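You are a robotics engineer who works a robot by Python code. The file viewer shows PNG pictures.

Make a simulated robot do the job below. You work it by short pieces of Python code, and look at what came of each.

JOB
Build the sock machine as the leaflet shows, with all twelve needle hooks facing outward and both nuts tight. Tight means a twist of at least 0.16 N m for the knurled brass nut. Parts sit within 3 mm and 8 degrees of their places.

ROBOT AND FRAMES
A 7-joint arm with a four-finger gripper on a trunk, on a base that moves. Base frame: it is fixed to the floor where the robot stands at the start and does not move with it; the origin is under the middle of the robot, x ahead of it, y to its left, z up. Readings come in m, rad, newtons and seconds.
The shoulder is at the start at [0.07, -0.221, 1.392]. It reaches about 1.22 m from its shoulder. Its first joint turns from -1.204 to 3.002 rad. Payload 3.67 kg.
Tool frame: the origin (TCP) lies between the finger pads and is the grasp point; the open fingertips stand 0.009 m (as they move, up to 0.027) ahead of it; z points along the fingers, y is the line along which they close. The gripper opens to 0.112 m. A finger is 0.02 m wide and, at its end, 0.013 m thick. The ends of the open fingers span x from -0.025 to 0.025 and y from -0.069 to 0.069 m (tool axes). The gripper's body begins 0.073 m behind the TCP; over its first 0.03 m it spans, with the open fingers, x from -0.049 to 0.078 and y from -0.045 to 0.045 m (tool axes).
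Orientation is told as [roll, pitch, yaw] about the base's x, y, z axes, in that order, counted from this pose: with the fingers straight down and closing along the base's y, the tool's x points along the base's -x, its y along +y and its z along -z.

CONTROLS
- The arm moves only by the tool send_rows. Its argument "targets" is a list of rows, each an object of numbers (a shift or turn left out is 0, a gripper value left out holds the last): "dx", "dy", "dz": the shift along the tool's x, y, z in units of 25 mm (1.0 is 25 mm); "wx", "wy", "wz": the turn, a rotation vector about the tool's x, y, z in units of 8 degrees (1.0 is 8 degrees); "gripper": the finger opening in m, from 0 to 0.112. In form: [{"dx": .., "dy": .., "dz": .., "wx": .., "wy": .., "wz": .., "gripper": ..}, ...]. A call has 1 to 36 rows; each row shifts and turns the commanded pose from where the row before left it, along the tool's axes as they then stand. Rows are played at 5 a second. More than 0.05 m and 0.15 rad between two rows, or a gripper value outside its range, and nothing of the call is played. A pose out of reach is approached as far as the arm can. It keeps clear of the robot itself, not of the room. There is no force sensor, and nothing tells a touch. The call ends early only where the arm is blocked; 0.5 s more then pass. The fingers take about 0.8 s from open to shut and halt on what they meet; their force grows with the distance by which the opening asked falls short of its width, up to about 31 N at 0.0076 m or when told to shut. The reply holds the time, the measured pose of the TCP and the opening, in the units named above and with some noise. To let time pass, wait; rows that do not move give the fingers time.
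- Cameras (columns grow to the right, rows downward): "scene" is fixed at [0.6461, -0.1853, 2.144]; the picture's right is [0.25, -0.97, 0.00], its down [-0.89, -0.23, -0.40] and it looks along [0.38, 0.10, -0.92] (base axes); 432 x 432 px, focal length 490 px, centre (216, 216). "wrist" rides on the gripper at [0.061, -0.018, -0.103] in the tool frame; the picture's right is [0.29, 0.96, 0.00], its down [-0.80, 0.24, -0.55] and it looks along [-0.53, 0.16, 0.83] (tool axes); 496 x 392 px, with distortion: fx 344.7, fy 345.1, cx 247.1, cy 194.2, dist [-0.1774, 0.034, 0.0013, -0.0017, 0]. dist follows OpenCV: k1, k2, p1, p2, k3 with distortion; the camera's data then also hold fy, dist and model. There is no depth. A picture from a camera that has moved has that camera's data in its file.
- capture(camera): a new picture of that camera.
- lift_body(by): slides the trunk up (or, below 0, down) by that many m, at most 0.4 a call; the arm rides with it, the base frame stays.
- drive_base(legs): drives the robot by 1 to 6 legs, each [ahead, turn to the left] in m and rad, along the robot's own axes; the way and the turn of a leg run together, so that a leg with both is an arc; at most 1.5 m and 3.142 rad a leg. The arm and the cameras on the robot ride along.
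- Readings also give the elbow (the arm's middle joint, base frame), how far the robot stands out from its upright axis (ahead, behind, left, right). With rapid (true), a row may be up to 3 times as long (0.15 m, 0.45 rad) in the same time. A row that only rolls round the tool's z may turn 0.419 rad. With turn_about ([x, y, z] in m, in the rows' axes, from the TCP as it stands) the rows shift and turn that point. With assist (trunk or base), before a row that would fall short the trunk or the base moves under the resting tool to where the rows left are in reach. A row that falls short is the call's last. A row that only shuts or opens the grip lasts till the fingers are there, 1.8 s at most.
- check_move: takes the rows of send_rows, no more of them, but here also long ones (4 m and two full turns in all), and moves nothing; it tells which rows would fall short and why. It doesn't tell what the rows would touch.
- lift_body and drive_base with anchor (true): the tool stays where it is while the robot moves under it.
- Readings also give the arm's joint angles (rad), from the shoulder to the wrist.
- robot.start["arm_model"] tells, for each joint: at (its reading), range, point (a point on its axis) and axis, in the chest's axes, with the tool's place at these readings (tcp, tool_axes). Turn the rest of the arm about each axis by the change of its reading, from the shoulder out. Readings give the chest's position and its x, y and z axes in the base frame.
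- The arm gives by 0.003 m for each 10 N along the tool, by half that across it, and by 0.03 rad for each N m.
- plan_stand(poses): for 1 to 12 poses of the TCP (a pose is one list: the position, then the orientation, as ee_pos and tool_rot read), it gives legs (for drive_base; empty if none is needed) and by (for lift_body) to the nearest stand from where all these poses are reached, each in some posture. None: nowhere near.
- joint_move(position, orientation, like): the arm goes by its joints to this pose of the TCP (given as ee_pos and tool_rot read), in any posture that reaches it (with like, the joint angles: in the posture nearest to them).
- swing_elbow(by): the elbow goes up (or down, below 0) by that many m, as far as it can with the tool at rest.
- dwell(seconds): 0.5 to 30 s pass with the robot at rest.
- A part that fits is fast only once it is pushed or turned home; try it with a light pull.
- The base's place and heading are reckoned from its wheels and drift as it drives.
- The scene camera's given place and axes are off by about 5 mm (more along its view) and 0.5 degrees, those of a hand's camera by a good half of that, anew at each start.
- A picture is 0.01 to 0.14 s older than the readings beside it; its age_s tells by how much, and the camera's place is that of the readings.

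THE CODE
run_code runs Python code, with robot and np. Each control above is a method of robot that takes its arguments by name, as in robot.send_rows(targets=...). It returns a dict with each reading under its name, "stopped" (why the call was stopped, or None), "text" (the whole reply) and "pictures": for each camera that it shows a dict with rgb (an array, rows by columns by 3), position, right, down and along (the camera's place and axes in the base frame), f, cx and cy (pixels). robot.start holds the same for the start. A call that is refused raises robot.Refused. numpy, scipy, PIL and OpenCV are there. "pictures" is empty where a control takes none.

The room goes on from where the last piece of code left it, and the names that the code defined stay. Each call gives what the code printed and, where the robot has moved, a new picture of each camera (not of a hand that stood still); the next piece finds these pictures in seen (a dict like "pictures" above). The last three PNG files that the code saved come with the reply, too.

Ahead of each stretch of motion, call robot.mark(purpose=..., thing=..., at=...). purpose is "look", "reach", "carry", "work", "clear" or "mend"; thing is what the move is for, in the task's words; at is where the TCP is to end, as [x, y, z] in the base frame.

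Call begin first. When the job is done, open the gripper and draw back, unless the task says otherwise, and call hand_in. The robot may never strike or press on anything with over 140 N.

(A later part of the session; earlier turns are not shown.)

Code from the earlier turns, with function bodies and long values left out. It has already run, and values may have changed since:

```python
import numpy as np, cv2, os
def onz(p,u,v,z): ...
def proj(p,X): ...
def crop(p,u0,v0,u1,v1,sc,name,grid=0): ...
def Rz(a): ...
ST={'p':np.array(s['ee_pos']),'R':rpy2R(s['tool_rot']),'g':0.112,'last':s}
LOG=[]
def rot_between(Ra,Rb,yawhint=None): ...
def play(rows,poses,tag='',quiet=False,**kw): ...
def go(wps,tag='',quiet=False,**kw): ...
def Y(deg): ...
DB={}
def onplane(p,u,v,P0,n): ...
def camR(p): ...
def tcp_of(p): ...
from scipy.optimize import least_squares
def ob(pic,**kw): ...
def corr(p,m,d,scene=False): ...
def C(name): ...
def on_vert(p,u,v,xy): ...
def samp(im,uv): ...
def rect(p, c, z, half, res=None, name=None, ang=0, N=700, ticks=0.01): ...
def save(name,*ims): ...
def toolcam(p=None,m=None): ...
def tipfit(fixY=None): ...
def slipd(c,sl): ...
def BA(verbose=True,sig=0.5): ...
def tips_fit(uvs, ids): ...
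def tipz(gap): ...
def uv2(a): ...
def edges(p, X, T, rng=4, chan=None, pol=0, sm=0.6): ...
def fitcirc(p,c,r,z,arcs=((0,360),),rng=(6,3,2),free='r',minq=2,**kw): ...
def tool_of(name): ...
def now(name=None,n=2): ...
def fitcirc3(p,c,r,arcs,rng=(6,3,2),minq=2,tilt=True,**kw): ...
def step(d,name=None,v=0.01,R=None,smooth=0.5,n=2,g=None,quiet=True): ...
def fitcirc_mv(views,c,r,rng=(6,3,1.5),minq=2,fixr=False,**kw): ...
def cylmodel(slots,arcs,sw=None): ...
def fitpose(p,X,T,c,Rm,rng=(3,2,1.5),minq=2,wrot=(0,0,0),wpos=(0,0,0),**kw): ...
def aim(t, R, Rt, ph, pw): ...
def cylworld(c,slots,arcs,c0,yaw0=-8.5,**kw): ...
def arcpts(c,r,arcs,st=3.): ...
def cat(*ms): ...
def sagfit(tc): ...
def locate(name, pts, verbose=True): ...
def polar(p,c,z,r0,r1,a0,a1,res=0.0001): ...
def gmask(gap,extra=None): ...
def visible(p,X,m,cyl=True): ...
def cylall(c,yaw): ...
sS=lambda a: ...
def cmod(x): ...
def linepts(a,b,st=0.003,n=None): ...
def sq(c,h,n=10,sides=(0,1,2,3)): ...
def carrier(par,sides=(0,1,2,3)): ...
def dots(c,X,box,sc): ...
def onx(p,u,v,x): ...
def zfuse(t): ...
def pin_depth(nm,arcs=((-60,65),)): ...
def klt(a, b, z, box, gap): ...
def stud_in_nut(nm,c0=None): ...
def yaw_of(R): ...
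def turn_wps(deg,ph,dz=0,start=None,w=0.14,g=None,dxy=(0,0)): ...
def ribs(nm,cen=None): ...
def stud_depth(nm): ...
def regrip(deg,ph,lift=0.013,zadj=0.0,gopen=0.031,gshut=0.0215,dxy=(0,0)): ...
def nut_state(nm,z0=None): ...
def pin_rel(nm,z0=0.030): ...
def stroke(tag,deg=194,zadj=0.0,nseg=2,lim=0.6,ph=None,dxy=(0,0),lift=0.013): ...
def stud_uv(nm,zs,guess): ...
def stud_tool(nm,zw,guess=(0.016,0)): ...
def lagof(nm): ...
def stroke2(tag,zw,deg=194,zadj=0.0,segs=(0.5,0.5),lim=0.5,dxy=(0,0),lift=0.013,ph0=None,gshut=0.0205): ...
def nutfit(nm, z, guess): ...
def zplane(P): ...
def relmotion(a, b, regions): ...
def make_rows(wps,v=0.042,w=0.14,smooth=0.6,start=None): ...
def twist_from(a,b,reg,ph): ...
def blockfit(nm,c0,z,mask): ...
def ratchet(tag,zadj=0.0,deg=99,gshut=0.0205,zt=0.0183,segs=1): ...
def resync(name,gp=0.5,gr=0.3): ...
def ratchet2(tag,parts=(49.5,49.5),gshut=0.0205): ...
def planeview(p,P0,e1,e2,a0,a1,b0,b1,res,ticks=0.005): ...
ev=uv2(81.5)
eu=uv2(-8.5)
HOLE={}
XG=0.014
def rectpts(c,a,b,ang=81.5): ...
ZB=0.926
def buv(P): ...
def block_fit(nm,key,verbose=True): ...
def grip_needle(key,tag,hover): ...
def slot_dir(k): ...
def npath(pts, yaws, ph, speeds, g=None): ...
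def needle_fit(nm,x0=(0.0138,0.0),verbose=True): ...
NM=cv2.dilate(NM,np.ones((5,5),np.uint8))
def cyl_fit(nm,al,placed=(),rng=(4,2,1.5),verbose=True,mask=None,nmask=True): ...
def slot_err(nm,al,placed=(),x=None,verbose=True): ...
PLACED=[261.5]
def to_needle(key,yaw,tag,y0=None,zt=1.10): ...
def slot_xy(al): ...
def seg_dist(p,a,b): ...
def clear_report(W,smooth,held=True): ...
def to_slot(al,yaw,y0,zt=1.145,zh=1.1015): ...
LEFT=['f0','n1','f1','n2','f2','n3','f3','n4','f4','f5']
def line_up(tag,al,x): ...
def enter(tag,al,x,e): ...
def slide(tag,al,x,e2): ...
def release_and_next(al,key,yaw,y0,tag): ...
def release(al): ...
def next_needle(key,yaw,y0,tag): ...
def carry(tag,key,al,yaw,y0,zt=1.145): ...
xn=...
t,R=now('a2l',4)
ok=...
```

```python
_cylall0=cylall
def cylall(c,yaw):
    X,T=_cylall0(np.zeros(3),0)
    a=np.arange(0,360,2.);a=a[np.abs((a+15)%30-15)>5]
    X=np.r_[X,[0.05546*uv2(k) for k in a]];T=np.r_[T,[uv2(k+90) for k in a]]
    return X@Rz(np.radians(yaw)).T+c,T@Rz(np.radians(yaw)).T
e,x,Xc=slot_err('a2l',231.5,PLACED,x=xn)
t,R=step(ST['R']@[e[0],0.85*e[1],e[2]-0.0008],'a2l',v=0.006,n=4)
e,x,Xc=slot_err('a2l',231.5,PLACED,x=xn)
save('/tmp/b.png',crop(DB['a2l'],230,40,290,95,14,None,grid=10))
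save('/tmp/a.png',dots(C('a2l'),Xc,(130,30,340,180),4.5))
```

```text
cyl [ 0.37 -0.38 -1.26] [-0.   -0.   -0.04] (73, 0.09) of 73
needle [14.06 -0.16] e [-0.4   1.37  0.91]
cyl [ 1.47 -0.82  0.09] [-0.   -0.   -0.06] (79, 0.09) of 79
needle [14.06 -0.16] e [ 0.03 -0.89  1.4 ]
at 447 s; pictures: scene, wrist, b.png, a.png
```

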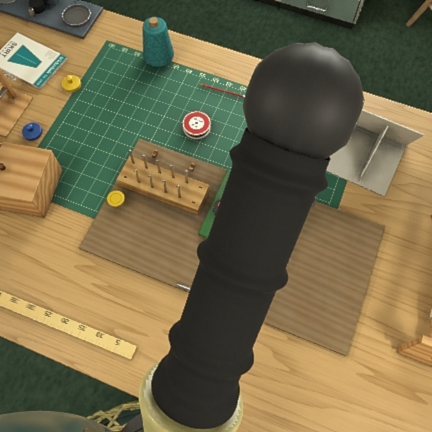

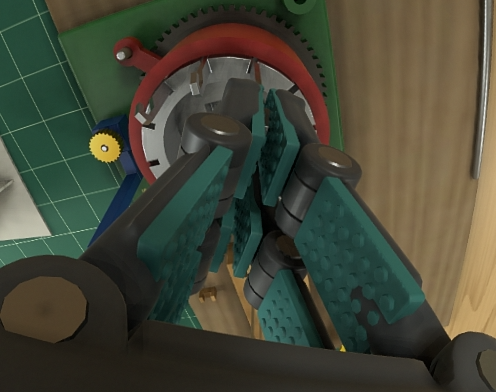

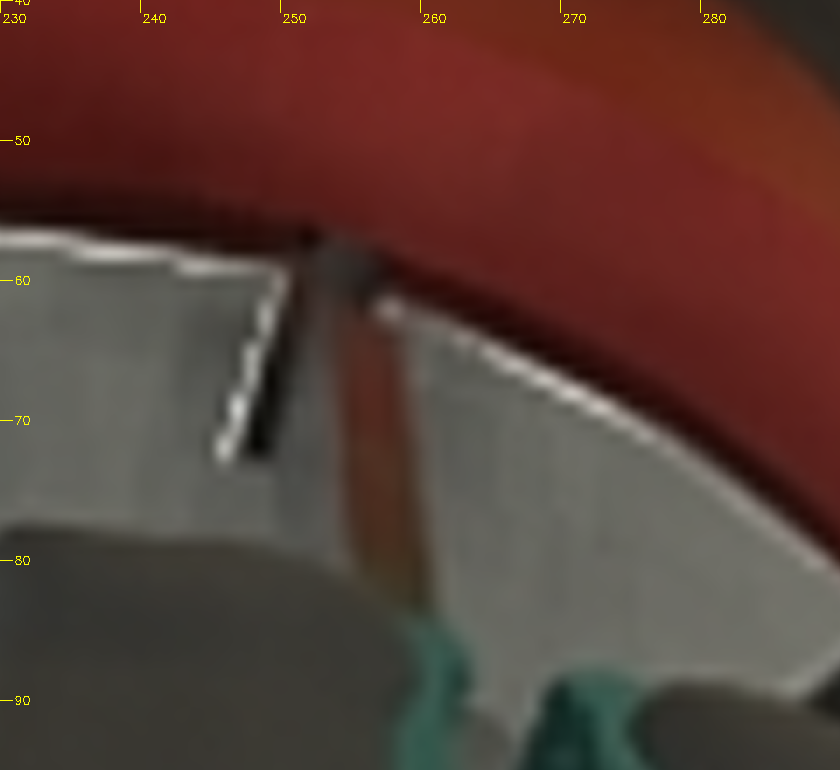

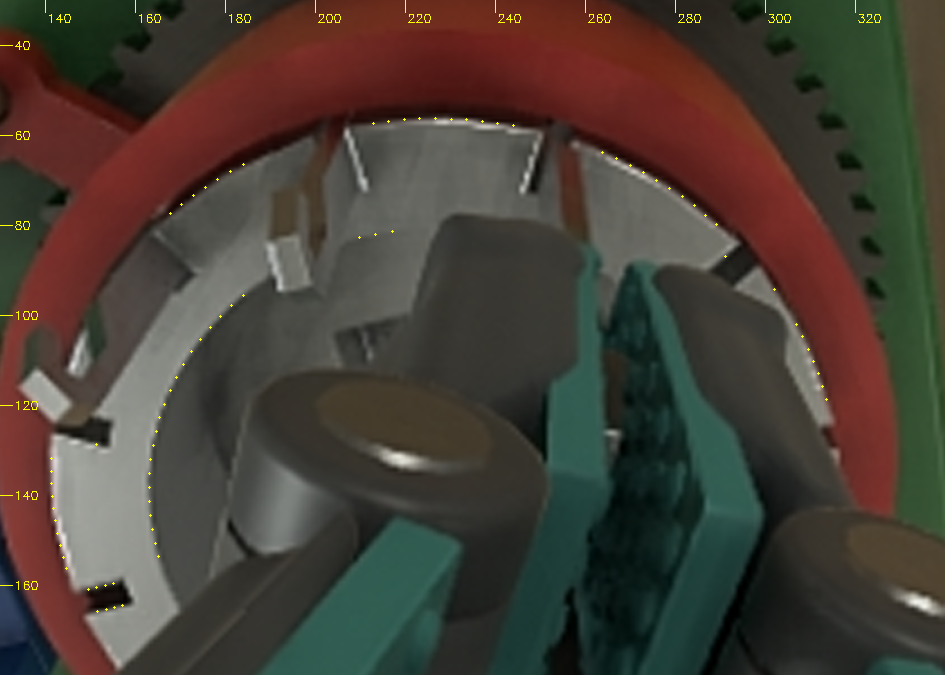

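```python
t0,R0=tool_of('a2l');z0=zfuse(t0)-ST['p'][2]
p0=ST['p'].copy()
go([dict(p=p0+ST['R']@[0,-0.0003,0.0012],v=0.003),dict(p=p0+ST['R']@[0,-0.0008,0.0045],v=0.003)],smooth=0.2,quiet=True)
t,R=now('a2i',4);e2,x,Xc=slot_err('a2i',231.5,PLACED,x=xn);print('dz',(zfuse(t)-ST['p'][2]-z0)*1e3)
save('/tmp/b.png',*[crop(DB['a2'+k],230,40,290,150,7,None,grid=10) for k in 'li'])
```

```text
cyl [ 0.38 -1.1  -0.02] [-0.   -0.   -0.05] (73, 0.08) of 73
needle [14.06 -0.16] e [-0.21  0.44 -3.38]
dz -1.0482807468628064
at 448 s; pictures: scene, wrist, b.png
```

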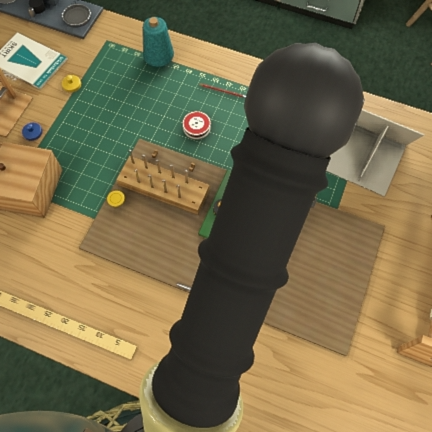

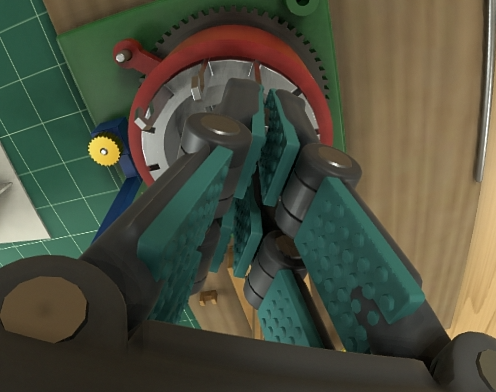

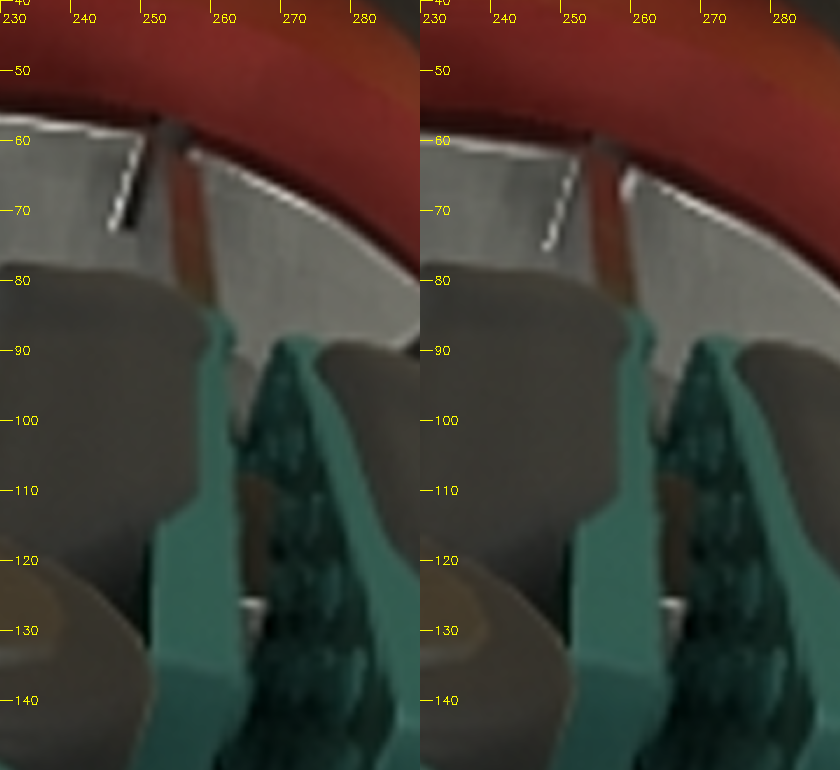

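```python
e3,dz=slide('a2',231.5,xn,e2)
if -0.048<e3[2]<-0.0435 and dz<0.003:
    release(231.5);now('a2u',3)
    fr=next_needle('f5',81.5,51.5,'a3')
    save('/tmp/a.png',crop(DB['a2u'],130,0,350,160,4.5,None,grid=10))
    save('/tmp/b.png',crop(DB['a3v'],150,0,400,160,4,None,grid=10))
```

```text
cyl [-0.13 -0.12  0.04] [-0.  0. -0.] (34, 0.12) of 34
needle [14.06 -0.16] e [ -0.59  -0.38 -44.2 ]
z err change 2.86 z 1.0491
 t=455.9 pos [1.2583 0.2227 1.0239] rpy° [  0.    -0.29 132.75] gap 0.0151 err mm [-1.5 -0.3 -0.1] rot° [ 0.29  0.09 51.25] q [ 2.08  0.21  0.2   1.5  -0.47 -0.64 -1.51]  
block off u,v mm [ 0.02 -0.01] inliers 24/27 end pts 4
hole in hand [14.1 -0.3 98.7]
at 456 s; pictures: scene, wrist, a.png, b.png
```

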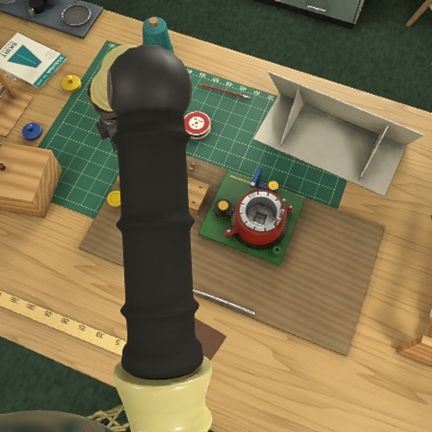

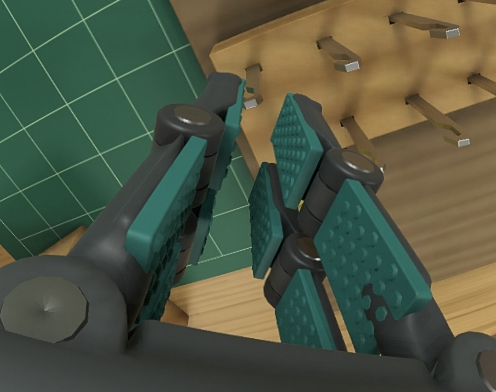

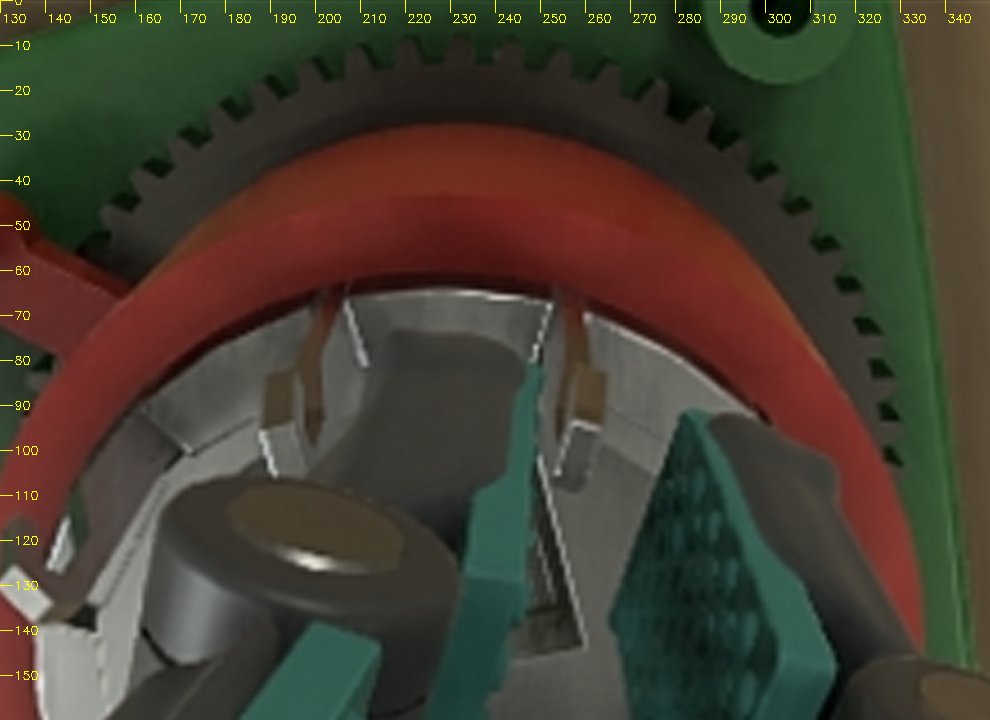

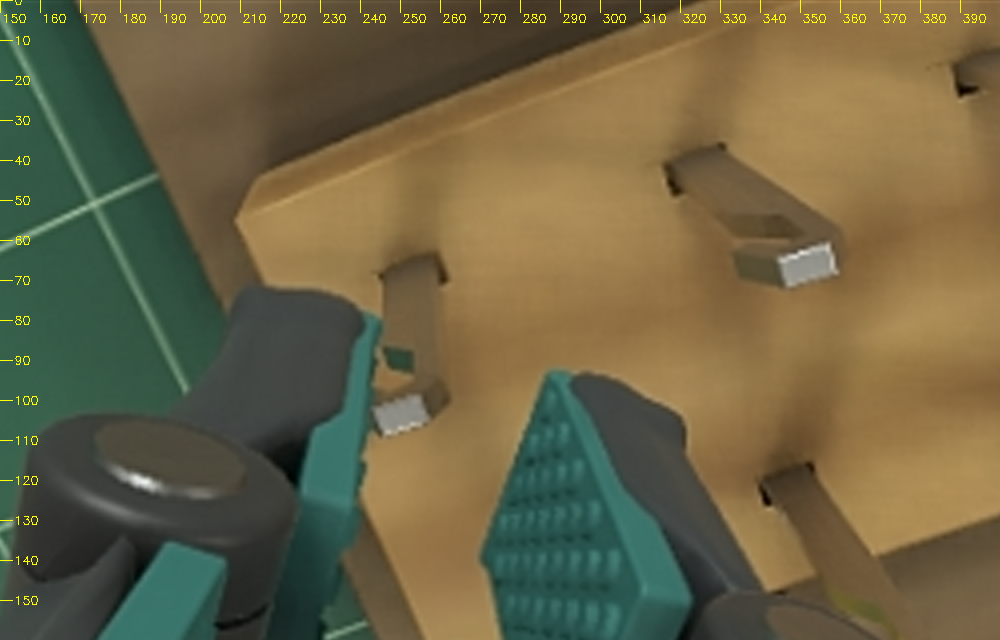

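```python
for L in LOG[-4:]:
    print(L[1],round(yaw_of(L[2]),2),L[3]['ee_pos'],np.degrees(L[3]['tool_rot']),L[3]['stopped'])
print(LOG[-1][3]['text'])
print(ST['p'],yaw_of(ST['R']),HOLE['f5'])
```

```text
[ 1.1511 -0.2056  1.0903] 51.47 [1.1524, -0.2061, 1.089] [-0.0573 -0.1719 51.4516] None
[ 1.151  -0.2054  1.0469] 51.47 [1.1498, -0.206, 1.0487] [-0.1146 -0.0573 51.337 ] None
[ 1.151  -0.2054  1.082 ] 51.47 [1.1517, -0.2066, 1.0821] [ 0.      0.2292 51.2797] None
[1.2598 0.223  1.024 ] 132.73 [1.2583, 0.2227, 1.0239] [  0.      -0.2865 132.7543] None
time_s: 455.9
ee_pos: [1.2583, 0.2227, 1.0239]
tool_rot: [0.0, -0.005, 2.317]
finger_gap: 0.0151
joint angles: [2.08, 0.211, 0.204, 1.501, -0.471, -0.644, -1.511]
elbow: [1.0301, 0.005, 1.6105]
joints allow a turn about the tool's z of: [5.411, -1.92]
trunk travel left (down, up): [-0.84, 0.0]
robot x, y, heading: [0.409, 0.0307, 0.503]
stands out: [0.904, 0.28, 0.3, 0.4]
chest position: [0.4087, 0.0311, 1.3922]
chest axes: [[0.876, 0.4822, -0.0004], [-0.4822, 0.876, 0.0002], [0.0004, 0.0, 1.0]]
[1.2594 0.2228 1.0239] 140.40285201237944 [1.2693 0.2127 0.925 ]
at 456 s; pictures: none, as the robot has not moved
```

```python
print(R0)
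R0=np.diag([-1.,1.,-1.])
import types,dis,builtins
used={}
def names(co):
    s={i.argval for i in dis.get_instructions(co) if i.opname=='LOAD_GLOBAL'}
    for k in co.co_consts:
        if isinstance(k,types.CodeType): s|=names(k)
    return s
G_=globals()
for nm_,f_ in list(G_.items()):
    if isinstance(f_,types.FunctionType) and f_.__globals__ is G_:
        for s_ in names(f_.__code__):
            if s_ in G_ and not isinstance(G_[s_],(types.FunctionType,types.ModuleType,type)): used.setdefault(s_,[]).append(nm_)
for k_,v_ in used.items(): print(k_,v_)
ST['R']=LOG[-1][2].copy();print(yaw_of(ST['R']),yaw_of(Y(81.5)))
t,R=now('a3v',3);print(t,yaw_of(R),yaw_of(DB['a3v']['meas'][1]))
```

```text
[[-0.6262 -0.7797  0.0042]
 [-0.7797  0.6262  0.0025]
 [-0.0046 -0.0017 -1.    ]]
robot ['avgcap', 'play', 'chk', 'to_needle', 'release_and_next', 'release', 'next_needle', 'carry']
R0 ['rpy2R', 'R2rpy']
CAM_R ['campose', 'tcp_of', 'toolcam']
CAM_T ['campose', 'tcp_of', 'toolcam']
AA ['fk']
AM ['fk']
AP ['fk']
Q0 ['fk']
QR ['ik']
ST ['meas', 'sync', 'make_rows', 'report', 'play', 'chk', 'snap', 'step', 'aim', 'turn_wps', 'regrip', 'stroke2', 'ratchet', 'resync', 'ratchet2', 'grip_needle', 'npath', 'to_needle', 'clear_report', 'to_slot', 'line_up', 'enter', 'slide', 'release_and_next', 'release', 'next_needle']
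LOG ['play']
DB ['snap', 'C', 'BA', 'slipd', 'locate', 'klt', 'stud_in_nut', 'ribs', 'pin_rel', 'stud_depth', 'nut_state', 'stud_uv', 'stud_tool', 'lagof', 'stroke2', 'nutfit', 'relmotion', 'ratchet', 'resync', 'ratchet2', 'block_fit', 'needle_fit', 'carry']
BL ['sheet']
ex ['sheet']
ey ['sheet']
OBS ['ob', 'BA']
CAL ['C', 'BA', 'toolcam', 'now', 'locate']
PT ['BA', 'locate']
TIPUV ['BA', 'tipfit']
W0 ['toolcam']
EARLY ['slipd']
HIST ['step']
SW ['cylmodel']
RS0 ['cylmodel']
RS1 ['cylmodel']
RB ['cylmodel']
TS ['sagfit']
SHR0 ['sagfit']
XS ['sagfit']
SHp0 ['sagfit']
OC ['visible']
PS ['pin_depth']
NH ['stud_in_nut', 'ribs', 'stud_depth', 'nut_state']
NHc ['ribs', 'stud_depth', 'nut_state', 'stroke', 'stroke2', 'ratchet', 'ratchet2']
MY ['zplane', 'slot_dir', 'slot_err']
O ['zplane']
KPAR ['blockfit', 'cyl_fit']
Mw ['blockfit']
NTOP ['ratchet', 'ratchet2']
ev ['buv', 'block_fit']
eu ['buv', 'block_fit']
HOLE ['buv', 'block_fit', 'to_needle', 'clear_report', 'release_and_next', 'next_needle']
ZB ['block_fit']
XG ['grip_needle', 'to_needle', 'clear_report', 'to_slot', 'release_and_next', 'next_needle']
ZN ['needle_fit', 'slot_err', 'clear_report']
CYW ['cyl_fit', 'slot_xy', 'clear_report']
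KW ['cyl_fit']
NM ['cyl_fit']
RN ['slot_err', 'slot_xy']
PLACED ['clear_report', 'line_up', 'enter', 'slide', 'release_and_next', 'release', 'carry']
LEFT ['clear_report', 'carry']
132.7332857910787 81.5
[1.2597 0.2224 1.0238] 132.60967212711085 132.75432113181176
at 456 s; pictures: none, as the robot has not moved
```

```python
ph=np.array([XG,0,0]);h=HOLE['f5']
goal=h-Y(81.5)@ph;goal[2]=0.9915
robot.mark(purpose='mend',thing='needle',at=[float(goal[0]),float(goal[1]),1.024])
W=npath([[*h[:2],1.024]],[132.73,81.5],ph,[0.02],g=0.016)
r=go(W,smooth=0.5);t,R=now('a3v',4);resync('a3v')
hh,fr=block_fit('a3v','f5');print('hole in hand',((R.T@(hh-t))*1e3).round(1))
save('/tmp/b.png',crop(DB['a3v'],150,0,400,160,4,None,grid=10))
```

```text
t=458.2 pos [1.2724 0.2254 1.0244] rpy° [ 0.23  0.   81.59] gap 0.0151 err mm [ 1.  -1.2  0.4] rot° [0.04 0.22 0.09] q [ 2.08  0.08  0.06  1.46 -0.15 -0.63 -0.85]  
block off u,v mm [ 1.2  -0.23] inliers 35/36 end pts 5
hole in hand [15.1  0.7 99.6]
at 458 s; pictures: scene, wrist, b.png
```

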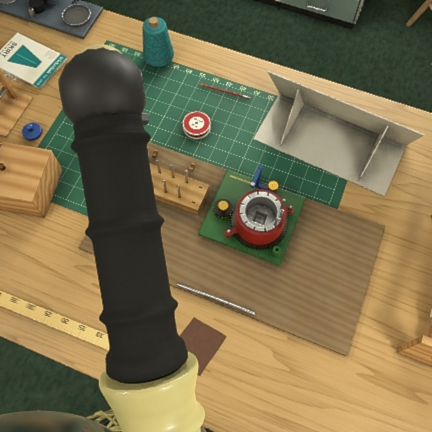

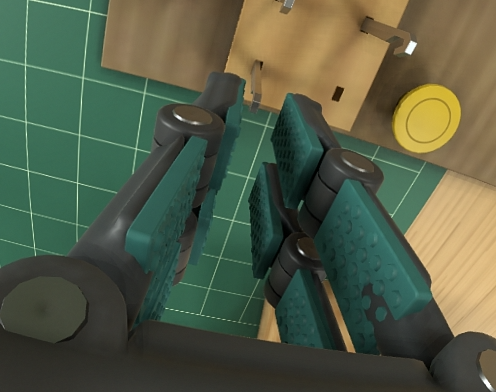

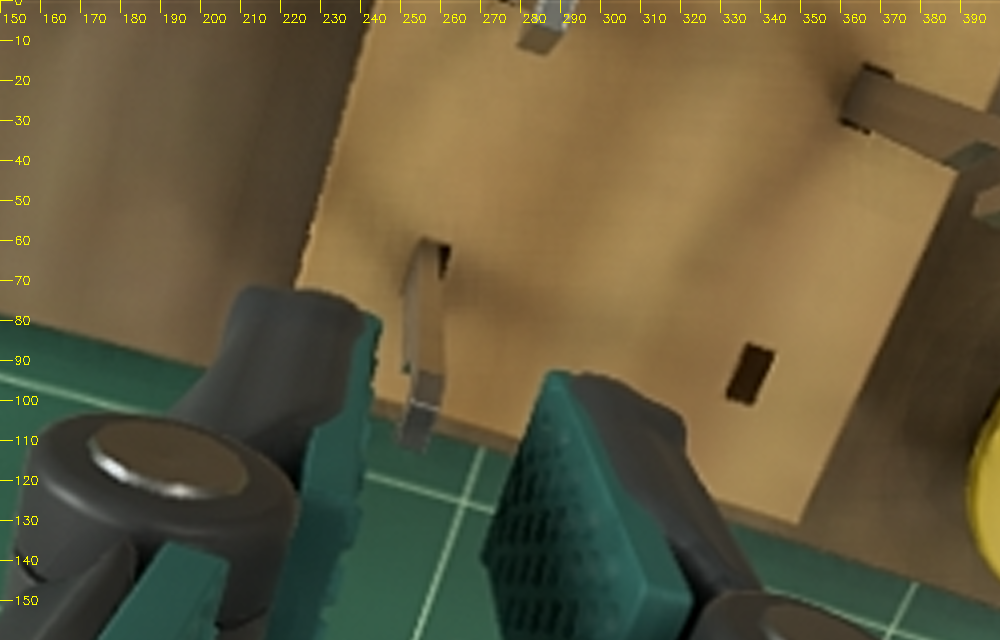

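```python
ok=grip_needle('f5','a3','a3v')
if ok and 0.002<ST['last']['finger_gap']<0.0045:
    xn=carry('a3','f5',-38.5,-38.5,81.5,zt=1.145)
```

```text
block off u,v mm [ 1.2  -0.23] inliers 35/36 end pts 5
block off u,v mm [-0.21 -0.19] inliers 18/28 end pts 1
hole in hand [12.9 -0.4 66. ] z err -0.5
gap 0.0031
{'placed': np.float64(26.9), 'carrier': np.float64(29.0), 'block': np.float64(36.5), 'rim': np.float64(7.5)} 24
 t=466.3 pos [ 1.2266 -0.2187  1.1004] rpy° [ -0.06  -0.06 -38.67] gap 0.0031 err mm [-0.2 -2.2 -1.1] rot° [-0.08 -0.01 -0.18] q [ 2.36  0.29 -0.59  1.85  0.46 -0.54  0.16]  
needle fit [14.35  -0.329] 16 0.2975081787268732
cyl [-0.25 -0.31 -0.71] [0.   0.   0.12] (114, 0.12) of 114
needle [14.35 -0.33] e [0.64 1.33 7.16]
at 466 s; pictures: scene, wrist, a.png, b.png
```

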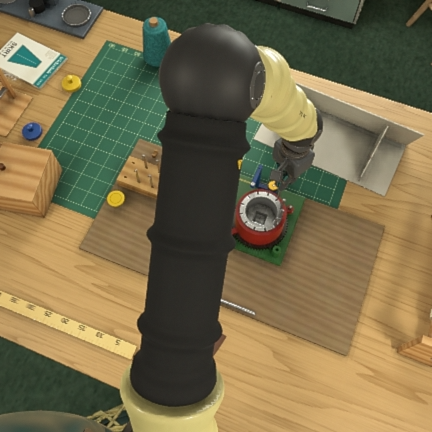

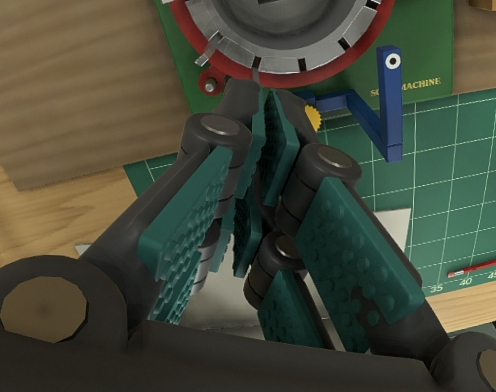

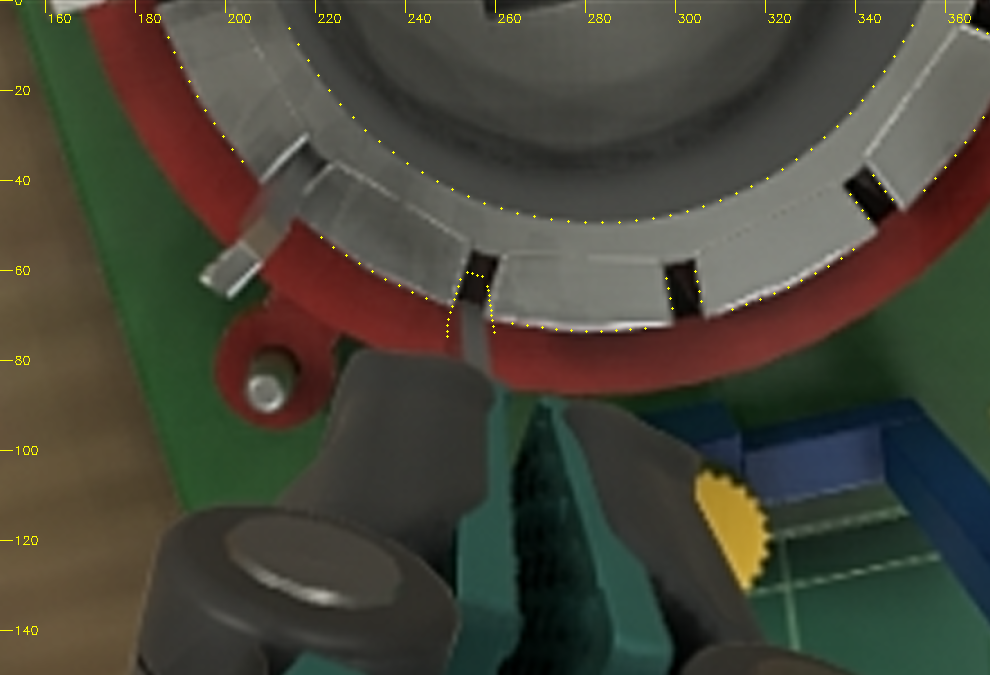

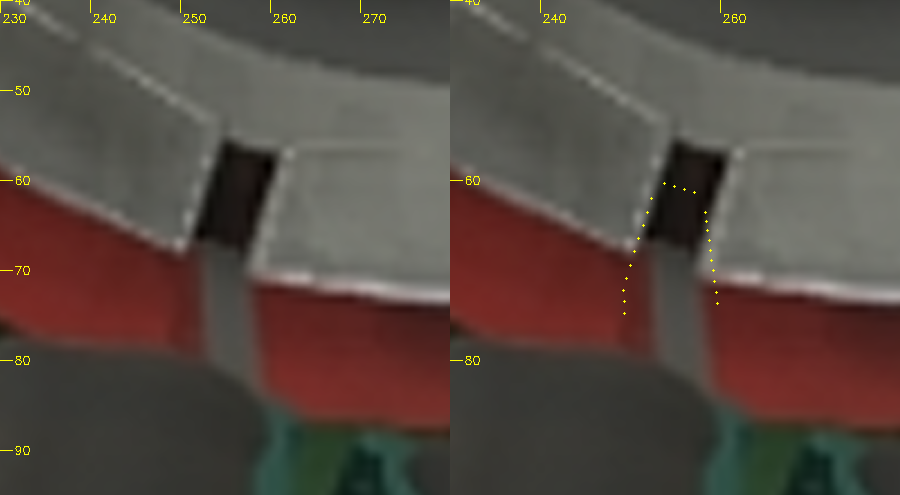

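```python
for x0_ in (0.0095,0.0105,0.0115):
    print(needle_fit('a3h',x0=(x0_,0.0))[::2])
save('/tmp/a.png',*[crop(DB[k],235,55,275,155,6,None,grid=10) for k in ('a1d','a1g','a3d','a3g')])
save('/tmp/b.png',*[crop(DB[k],240,55,280,155,6,None,grid=10) for k in ('a1h','a3h')])
tc=toolcam(DB['a3h'])
for z_ in (0.0995,0.0665,0.03,0.012,0.006):
    print(z_,[proj(tc,np.array([[x_,0,z_]]))[0].round(1) for x_ in (0.014,0.0175)])
```

```text
(array([0.0109, 0.0004]), 19)
(array([0.0108, 0.0004]), 18)
(array([0.0108, 0.0004]), 18)
0.0995 [array([254. ,  67.6]), array([255.9,  61.6])]
0.0665 [array([255.3,  83.6]), array([257.5,  76.7])]
0.03 [array([257.4, 109.8]), array([260.2, 101.4])]
0.012 [array([258.8, 128.1]), array([262. , 118.8])]
0.006 [array([259.4, 135.4]), array([262.7, 125.7])]
at 466 s; pictures: a.png, b.png
```

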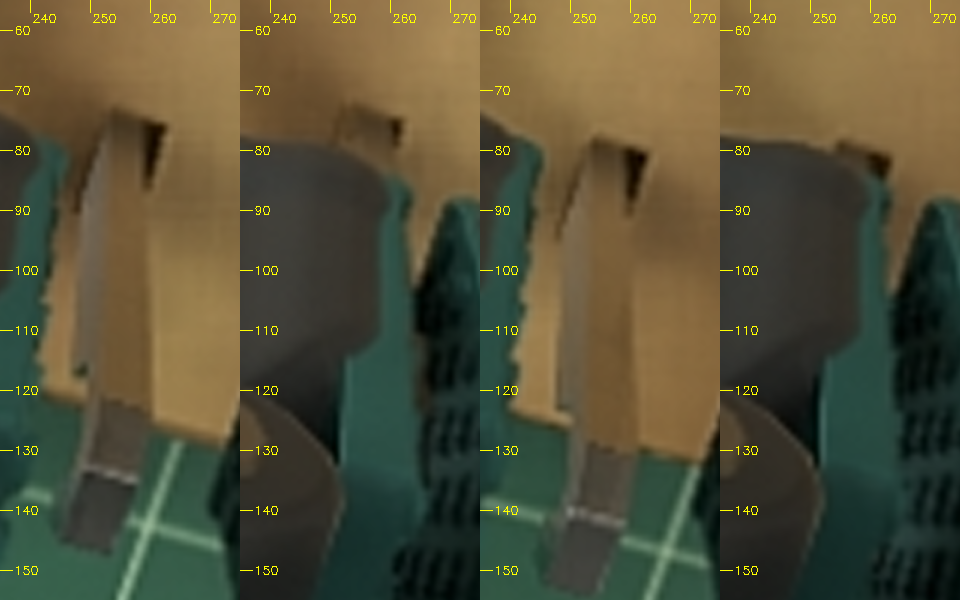

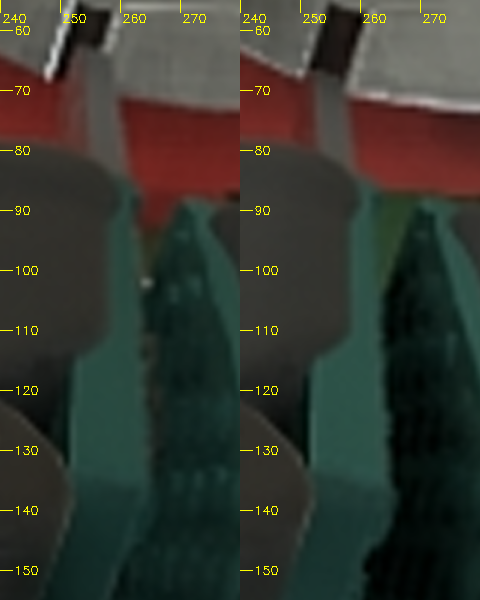

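```python
IMP={}
def imp_add(tag,e):
    # the command that would have put the needle's end on the slot's middle at rim height
    IMP.setdefault(tag,[]).append(ST['p']+ST['R']@e)
def line_up(tag,al,x):
    e,x,Xc=slot_err(tag+'h',al,PLACED,x=x,verbose=False);IMP[tag]=[];imp_add(tag,e)
    t,R=step(ST['R']@[0.85*e[0],0.85*e[1],e[2]-0.0018],tag+'l',v=0.006,n=4)
    e,x,Xc=slot_err(tag+'l',al,PLACED,x=x);imp_add(tag,e)
    save('/tmp/b.png',crop(DB[tag+'l'],230,40,290,95,14,None,grid=10));return e
def enter(tag,al,x):
    t0,_=tool_of(tag+'l');z0=zfuse(t0)-ST['p'][2]
    I=np.array(IMP[tag]);w_=np.ones(len(I));w_[0]=0.5;g=(I*w_[:,None]).sum(0)/w_.sum()
    go([dict(p=g+[0,0,0.0005],v=0.003),dict(p=g+[0,0,-0.004],v=0.004)],smooth=0.2,quiet=True)
    t,R=now(tag+'i',4);e2,x,Xc=slot_err(tag+'i',al,PLACED,x=x);dz=zfuse(t)-ST['p'][2]-z0
    print('z err change %.2f'%(dz*1e3))
    save('/tmp/b.png',*[crop(DB[tag+k],230,40,290,150,7,None,grid=10) for k in 'li'])
    return e2,dz
xn=np.array([0.0108,0.0003])
e=line_up('a3',-38.5,xn)
```

```text
cyl [ 0.56 -0.9  -1.37] [0.   0.   0.18] (119, 0.13) of 119
needle [10.8  0.3] e [ 0.72 -0.54  2.59]
at 467 s; pictures: scene, wrist, b.png
```

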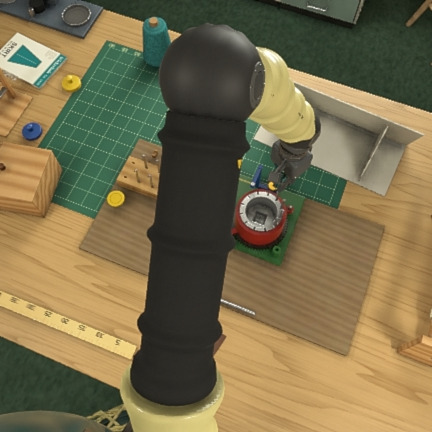

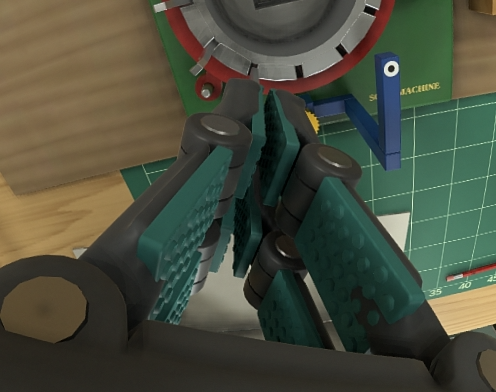

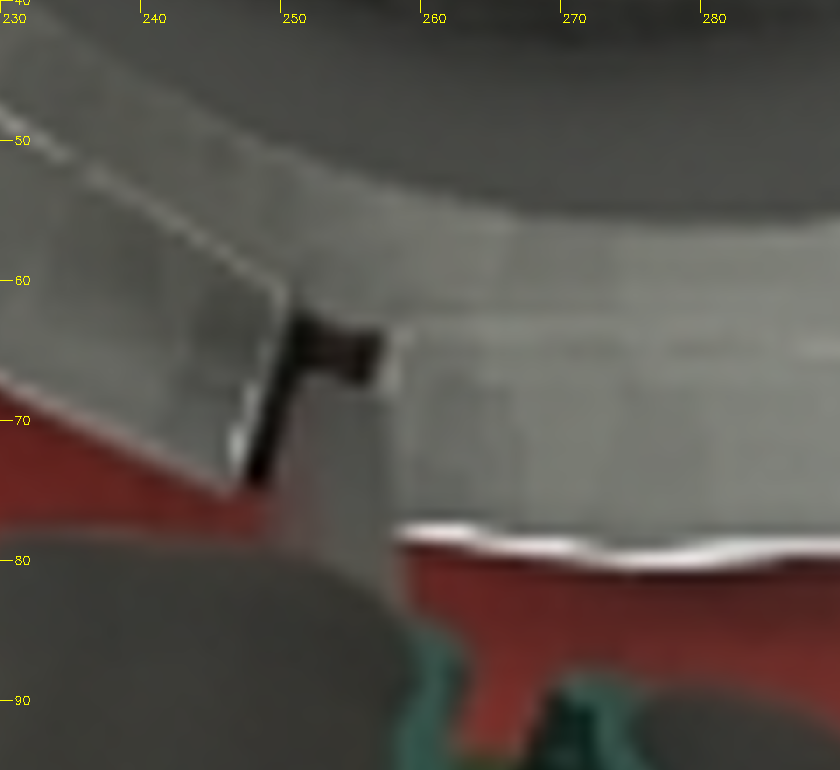

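```python
def slide(tag,al,x,e2):
    t0,_=tool_of(tag+'i');z0=zfuse(t0)-ST['p'][2]
    dep=-e2[2];lat=ST['R']@[0.5*e2[0],0.5*e2[1],0];p0=ST['p'].copy()
    go([dict(p=p0+lat+[0,0,-(0.040-dep)],v=0.02),dict(p=p0+lat+[0,0,-(0.0462-dep)],v=0.008)],smooth=0.5,quiet=True)
    t,R=now(tag+'k',4);e3,x,Xc=slot_err(tag+'k',al,PLACED,x=x);dz=zfuse(t)-ST['p'][2]-z0
    print('z err change %.2f'%(dz*1e3),'z',round(zfuse(t),4));return e3,dz
e2,dz=enter('a3',-38.5,xn)
if e2[2]<-0.0028 and dz<0.0018:
    e3,dz=slide('a3',-38.5,xn,e2)
    save('/tmp/b.png',*[crop(DB['a3'+k],230,40,290,150,5,None,grid=10) for k in 'lik'])
```

```text
cyl [ 0.64 -1.17 -1.28] [0.   0.   0.06] (116, 0.14) of 116
needle [10.8  0.3] e [-0.15 -0.92 -3.7 ]
z err change -0.23
cyl [ 0.54  0.27 -1.69] [0.01 0.01 0.07] (106, 0.2) of 109
needle [10.8  0.3] e [ -0.27   0.27 -45.72]
z err change 0.33 z 1.0469
at 470 s; pictures: scene, wrist, b.png
```

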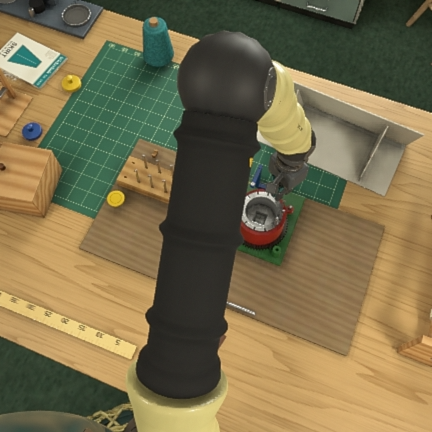

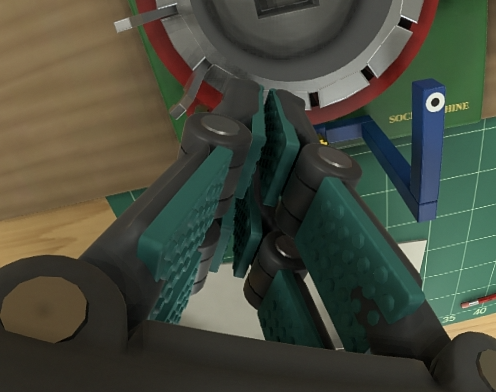

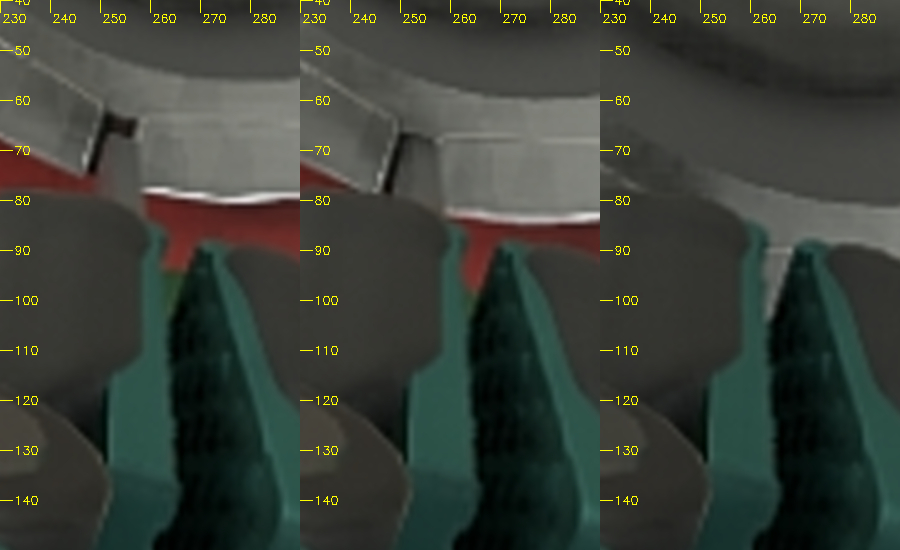

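```python
def block_fit(nm,key,verbose=True):
    c=C(nm);H=HOLE['n0'].copy();H[2]=ZB
    L=[linepts(H+u*eu-0.045*ev,H+u*eu+0.255*ev,n=70) for u in (-0.0168,0.0663)]+[linepts(H-0.025*eu+v*ev,H+0.075*eu+v*ev,n=24) for v in (-0.0200,0.2300)]
    X,T=cat(*L);vv=(X-H)@ev;uu=(X-H)@eu;ok=(vv>-0.0205)&(vv<0.2305)&(uu>-0.0173)&(uu<0.0668);X,T=X[ok],T[ok]
    for k in HOLE:
        if k not in LEFT and k!=key:
            h=HOLE[k].copy();h[2]=ZB
            X2,T2=cat(*[linepts(h-0.0012*eu+s*0.0044*ev,h+0.0012*eu+s*0.0044*ev,n=3) for s in (-1,1)]);X=np.r_[X,X2];T=np.r_[T,T2]
    ok=visible(c,X,gmask(DB[nm]['gap']),False)&(np.linalg.norm(X-HOLE[key],axis=1)<0.105)
    X,T=X[ok],T[ok];x=np.zeros(2);end=np.abs(T@eu)>0.5
    for g in (7,3,1.5):
        m,n_,q=edges(c,X+x[0]*eu+x[1]*ev,T,g);good=q>2.5
        rr=least_squares(lambda x:np.r_[((proj(c,X+x[0]*eu+x[1]*ev)-m)*n_).sum(1)[good],x*300],x,x_scale=1e-3,loss='cauchy',f_scale=0.5);x=rr.x
    res=np.abs(rr.fun[:-2]);inl=res<0.8
    if verbose: print('block off u,v mm',(x*1e3).round(2),'inliers %d/%d'%(inl.sum(),len(X)),'end pts',int((end[good]&inl).sum()))
    return HOLE[key]+x[0]*eu+x[1]*ev,inl.sum()/max(1,len(X))
assert np.allclose(R0,np.diag([-1,1,-1]))
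release(-38.5);now('a3u',3)
fr=next_needle('n1',-98.5,-38.5,'a4')
save('/tmp/a.png',crop(DB['a3u'],130,0,350,160,4.5,None,grid=10))
save('/tmp/b.png',crop(DB['a4v'],150,0,400,160,4,None,grid=10))
```

```text
t=474.6 pos [1.192  0.0411 1.0257] rpy° [  0.    -0.06 -98.32] gap 0.0151 err mm [-0.9  1.   1.7] rot° [-0.05  0.01  0.18] q [ 2.13 -0.19 -0.47  1.86  1.02 -0.59  1.18]  
block off u,v mm [-1.65  0.91] inliers 29/33 end pts 1
hole in hand [ 14.6  -1.4 100.9]
at 475 s; pictures: scene, wrist, a.png, b.png
```

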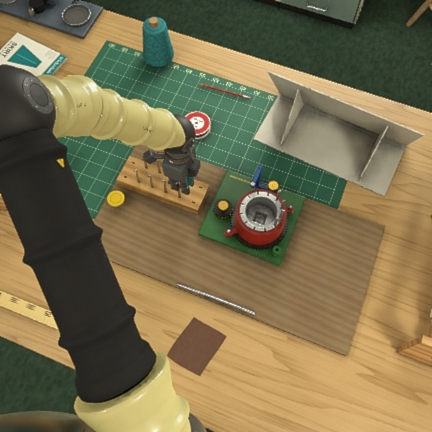

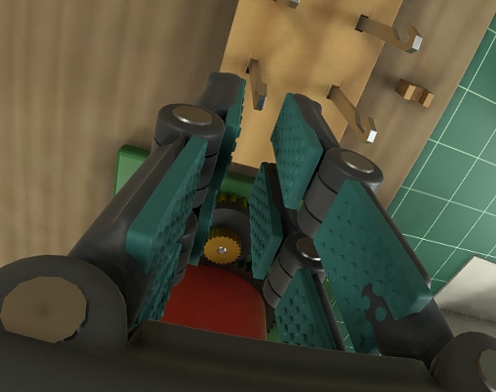

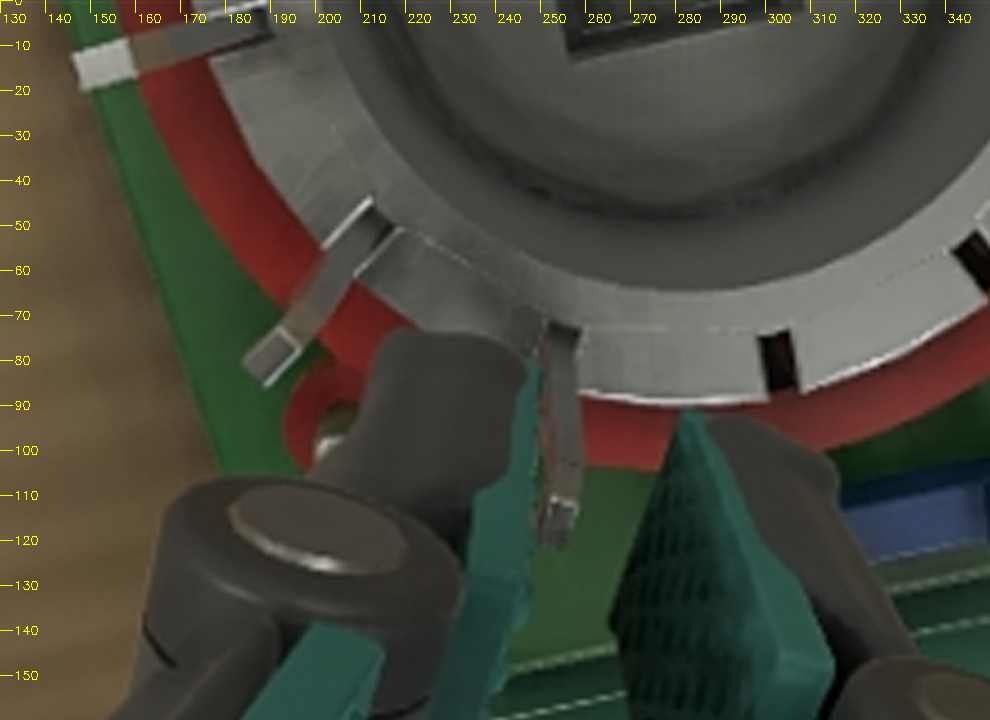

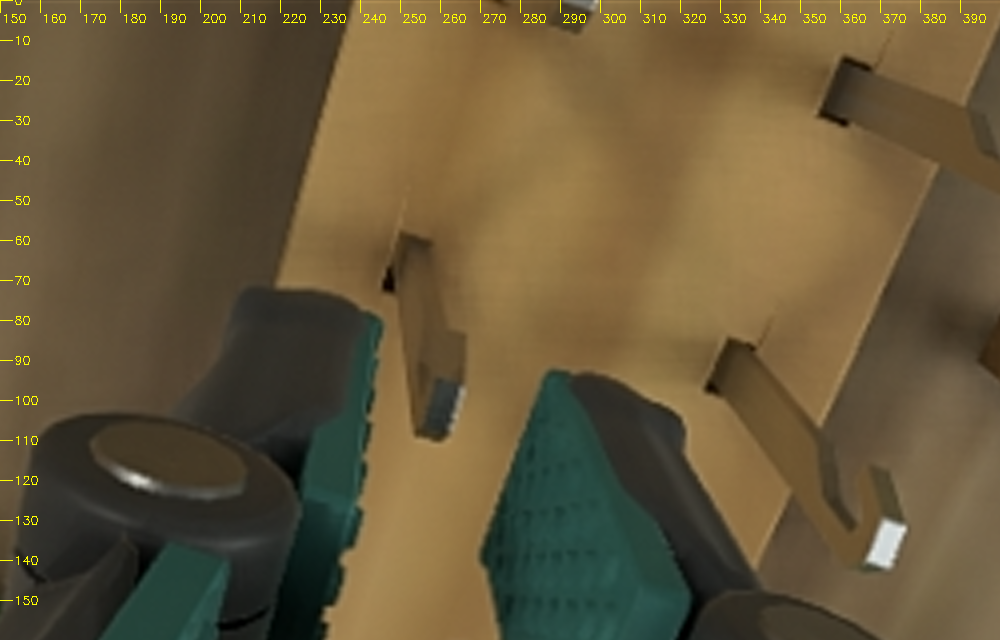

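```python
ok=grip_needle('n1','a4','a4v')
if ok and 0.002<ST['last']['finger_gap']<0.0045:
    xn=carry('a4','n1',201.5,21.5,-98.5,zt=1.14)
```

```text
block off u,v mm [-1.65  0.91] inliers 29/33 end pts 1
block off u,v mm [-3.65  3.21] inliers 18/30 end pts 1
hole in hand [16.1 -1.6 64.2] z err -0.5
gap 0.0033
{'placed': np.float64(26.9), 'carrier': np.float64(89.0), 'block': np.float64(41.2), 'rim': np.float64(7.5)} 24
 t=482.5 pos [ 1.14   -0.189   1.1006] rpy° [-0.17  0.23 21.6 ] gap 0.0033 err mm [ 0.1  0.4 -0.9] rot° [-0.24  0.15  0.1 ] q [ 2.52  0.38 -0.48  2.08  0.01 -0.35 -0.49]  
needle fit [12.4236  0.0373] 22 0.15887556834216168
cyl [-1.08 -0.59  0.02] [ 0.  0. -0.] (57, 0.11) of 59
needle [12.42  0.04] e [ 2.1  -0.44  7.25]
at 482 s; pictures: scene, wrist, a.png, b.png
```

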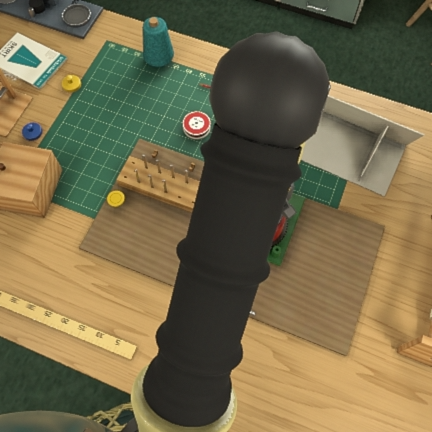

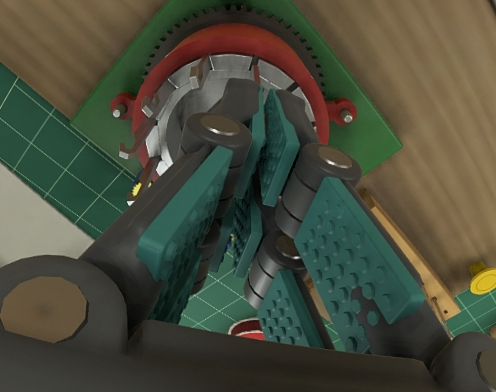

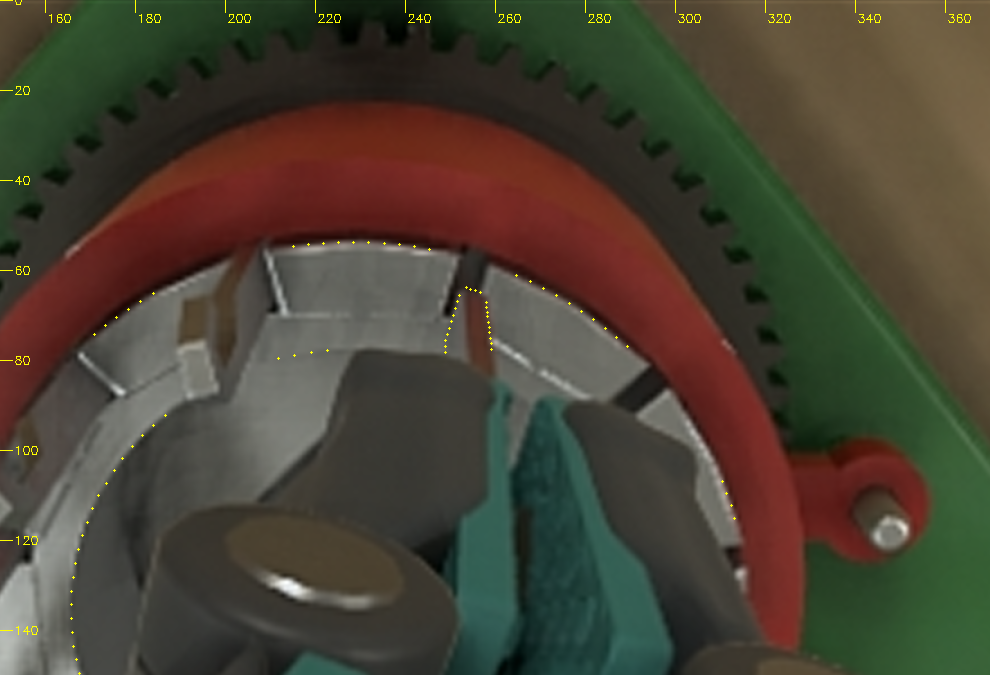

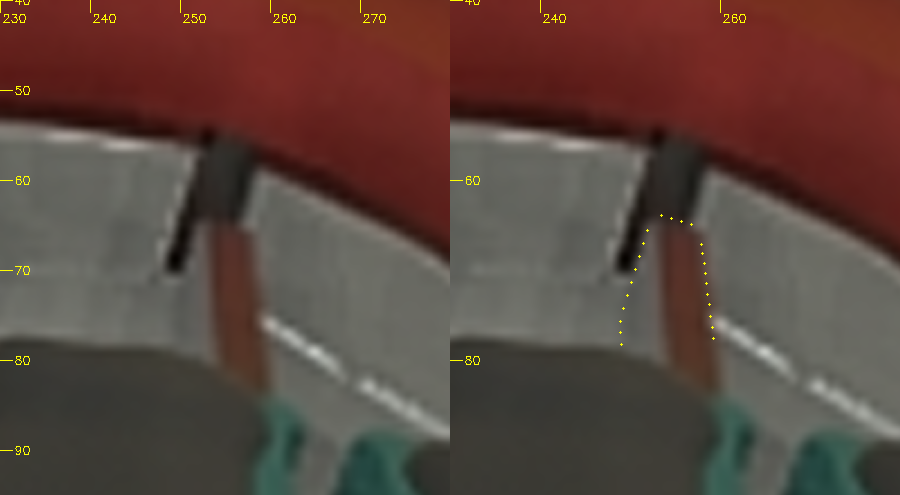

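```python
def insert(tag,al,x):
    e=line_up(tag,al,x)
    if abs(e[1])>0.0016 or abs(e[0])>0.0018: print('large offset');return False
    e2,dz=enter(tag,al,x)
    if not(e2[2]<-0.0026 and dz<0.002): print('did not enter');return False
    e3,dz=slide(tag,al,x,e2)
    save('/tmp/b.png',*[crop(DB[tag+k],230,40,290,150,5,None,grid=10) for k in 'lik'])
    return -0.0485<e3[2]<-0.0432 and dz<0.0035
ok=insert('a4',201.5,xn);print(ok)
```

```text
cyl [-0.64  0.41  0.15] [-0.   -0.    0.04] (58, 0.1) of 60
needle [12.42  0.04] e [1.47 0.1  2.62]
cyl [ 0.17 -0.21  0.13] [0. 0. 0.] (56, 0.11) of 59
needle [12.42  0.04] e [ 0.08  0.68 -4.58]
z err change -1.30
cyl [ 0.4  -1.07 -0.23] [-0.  0. -0.] (28, 0.15) of 28
needle [12.42  0.04] e [ -0.42  -0.73 -45.04]
z err change 0.96 z 1.0483
True
at 486 s; pictures: scene, wrist, b.png
```

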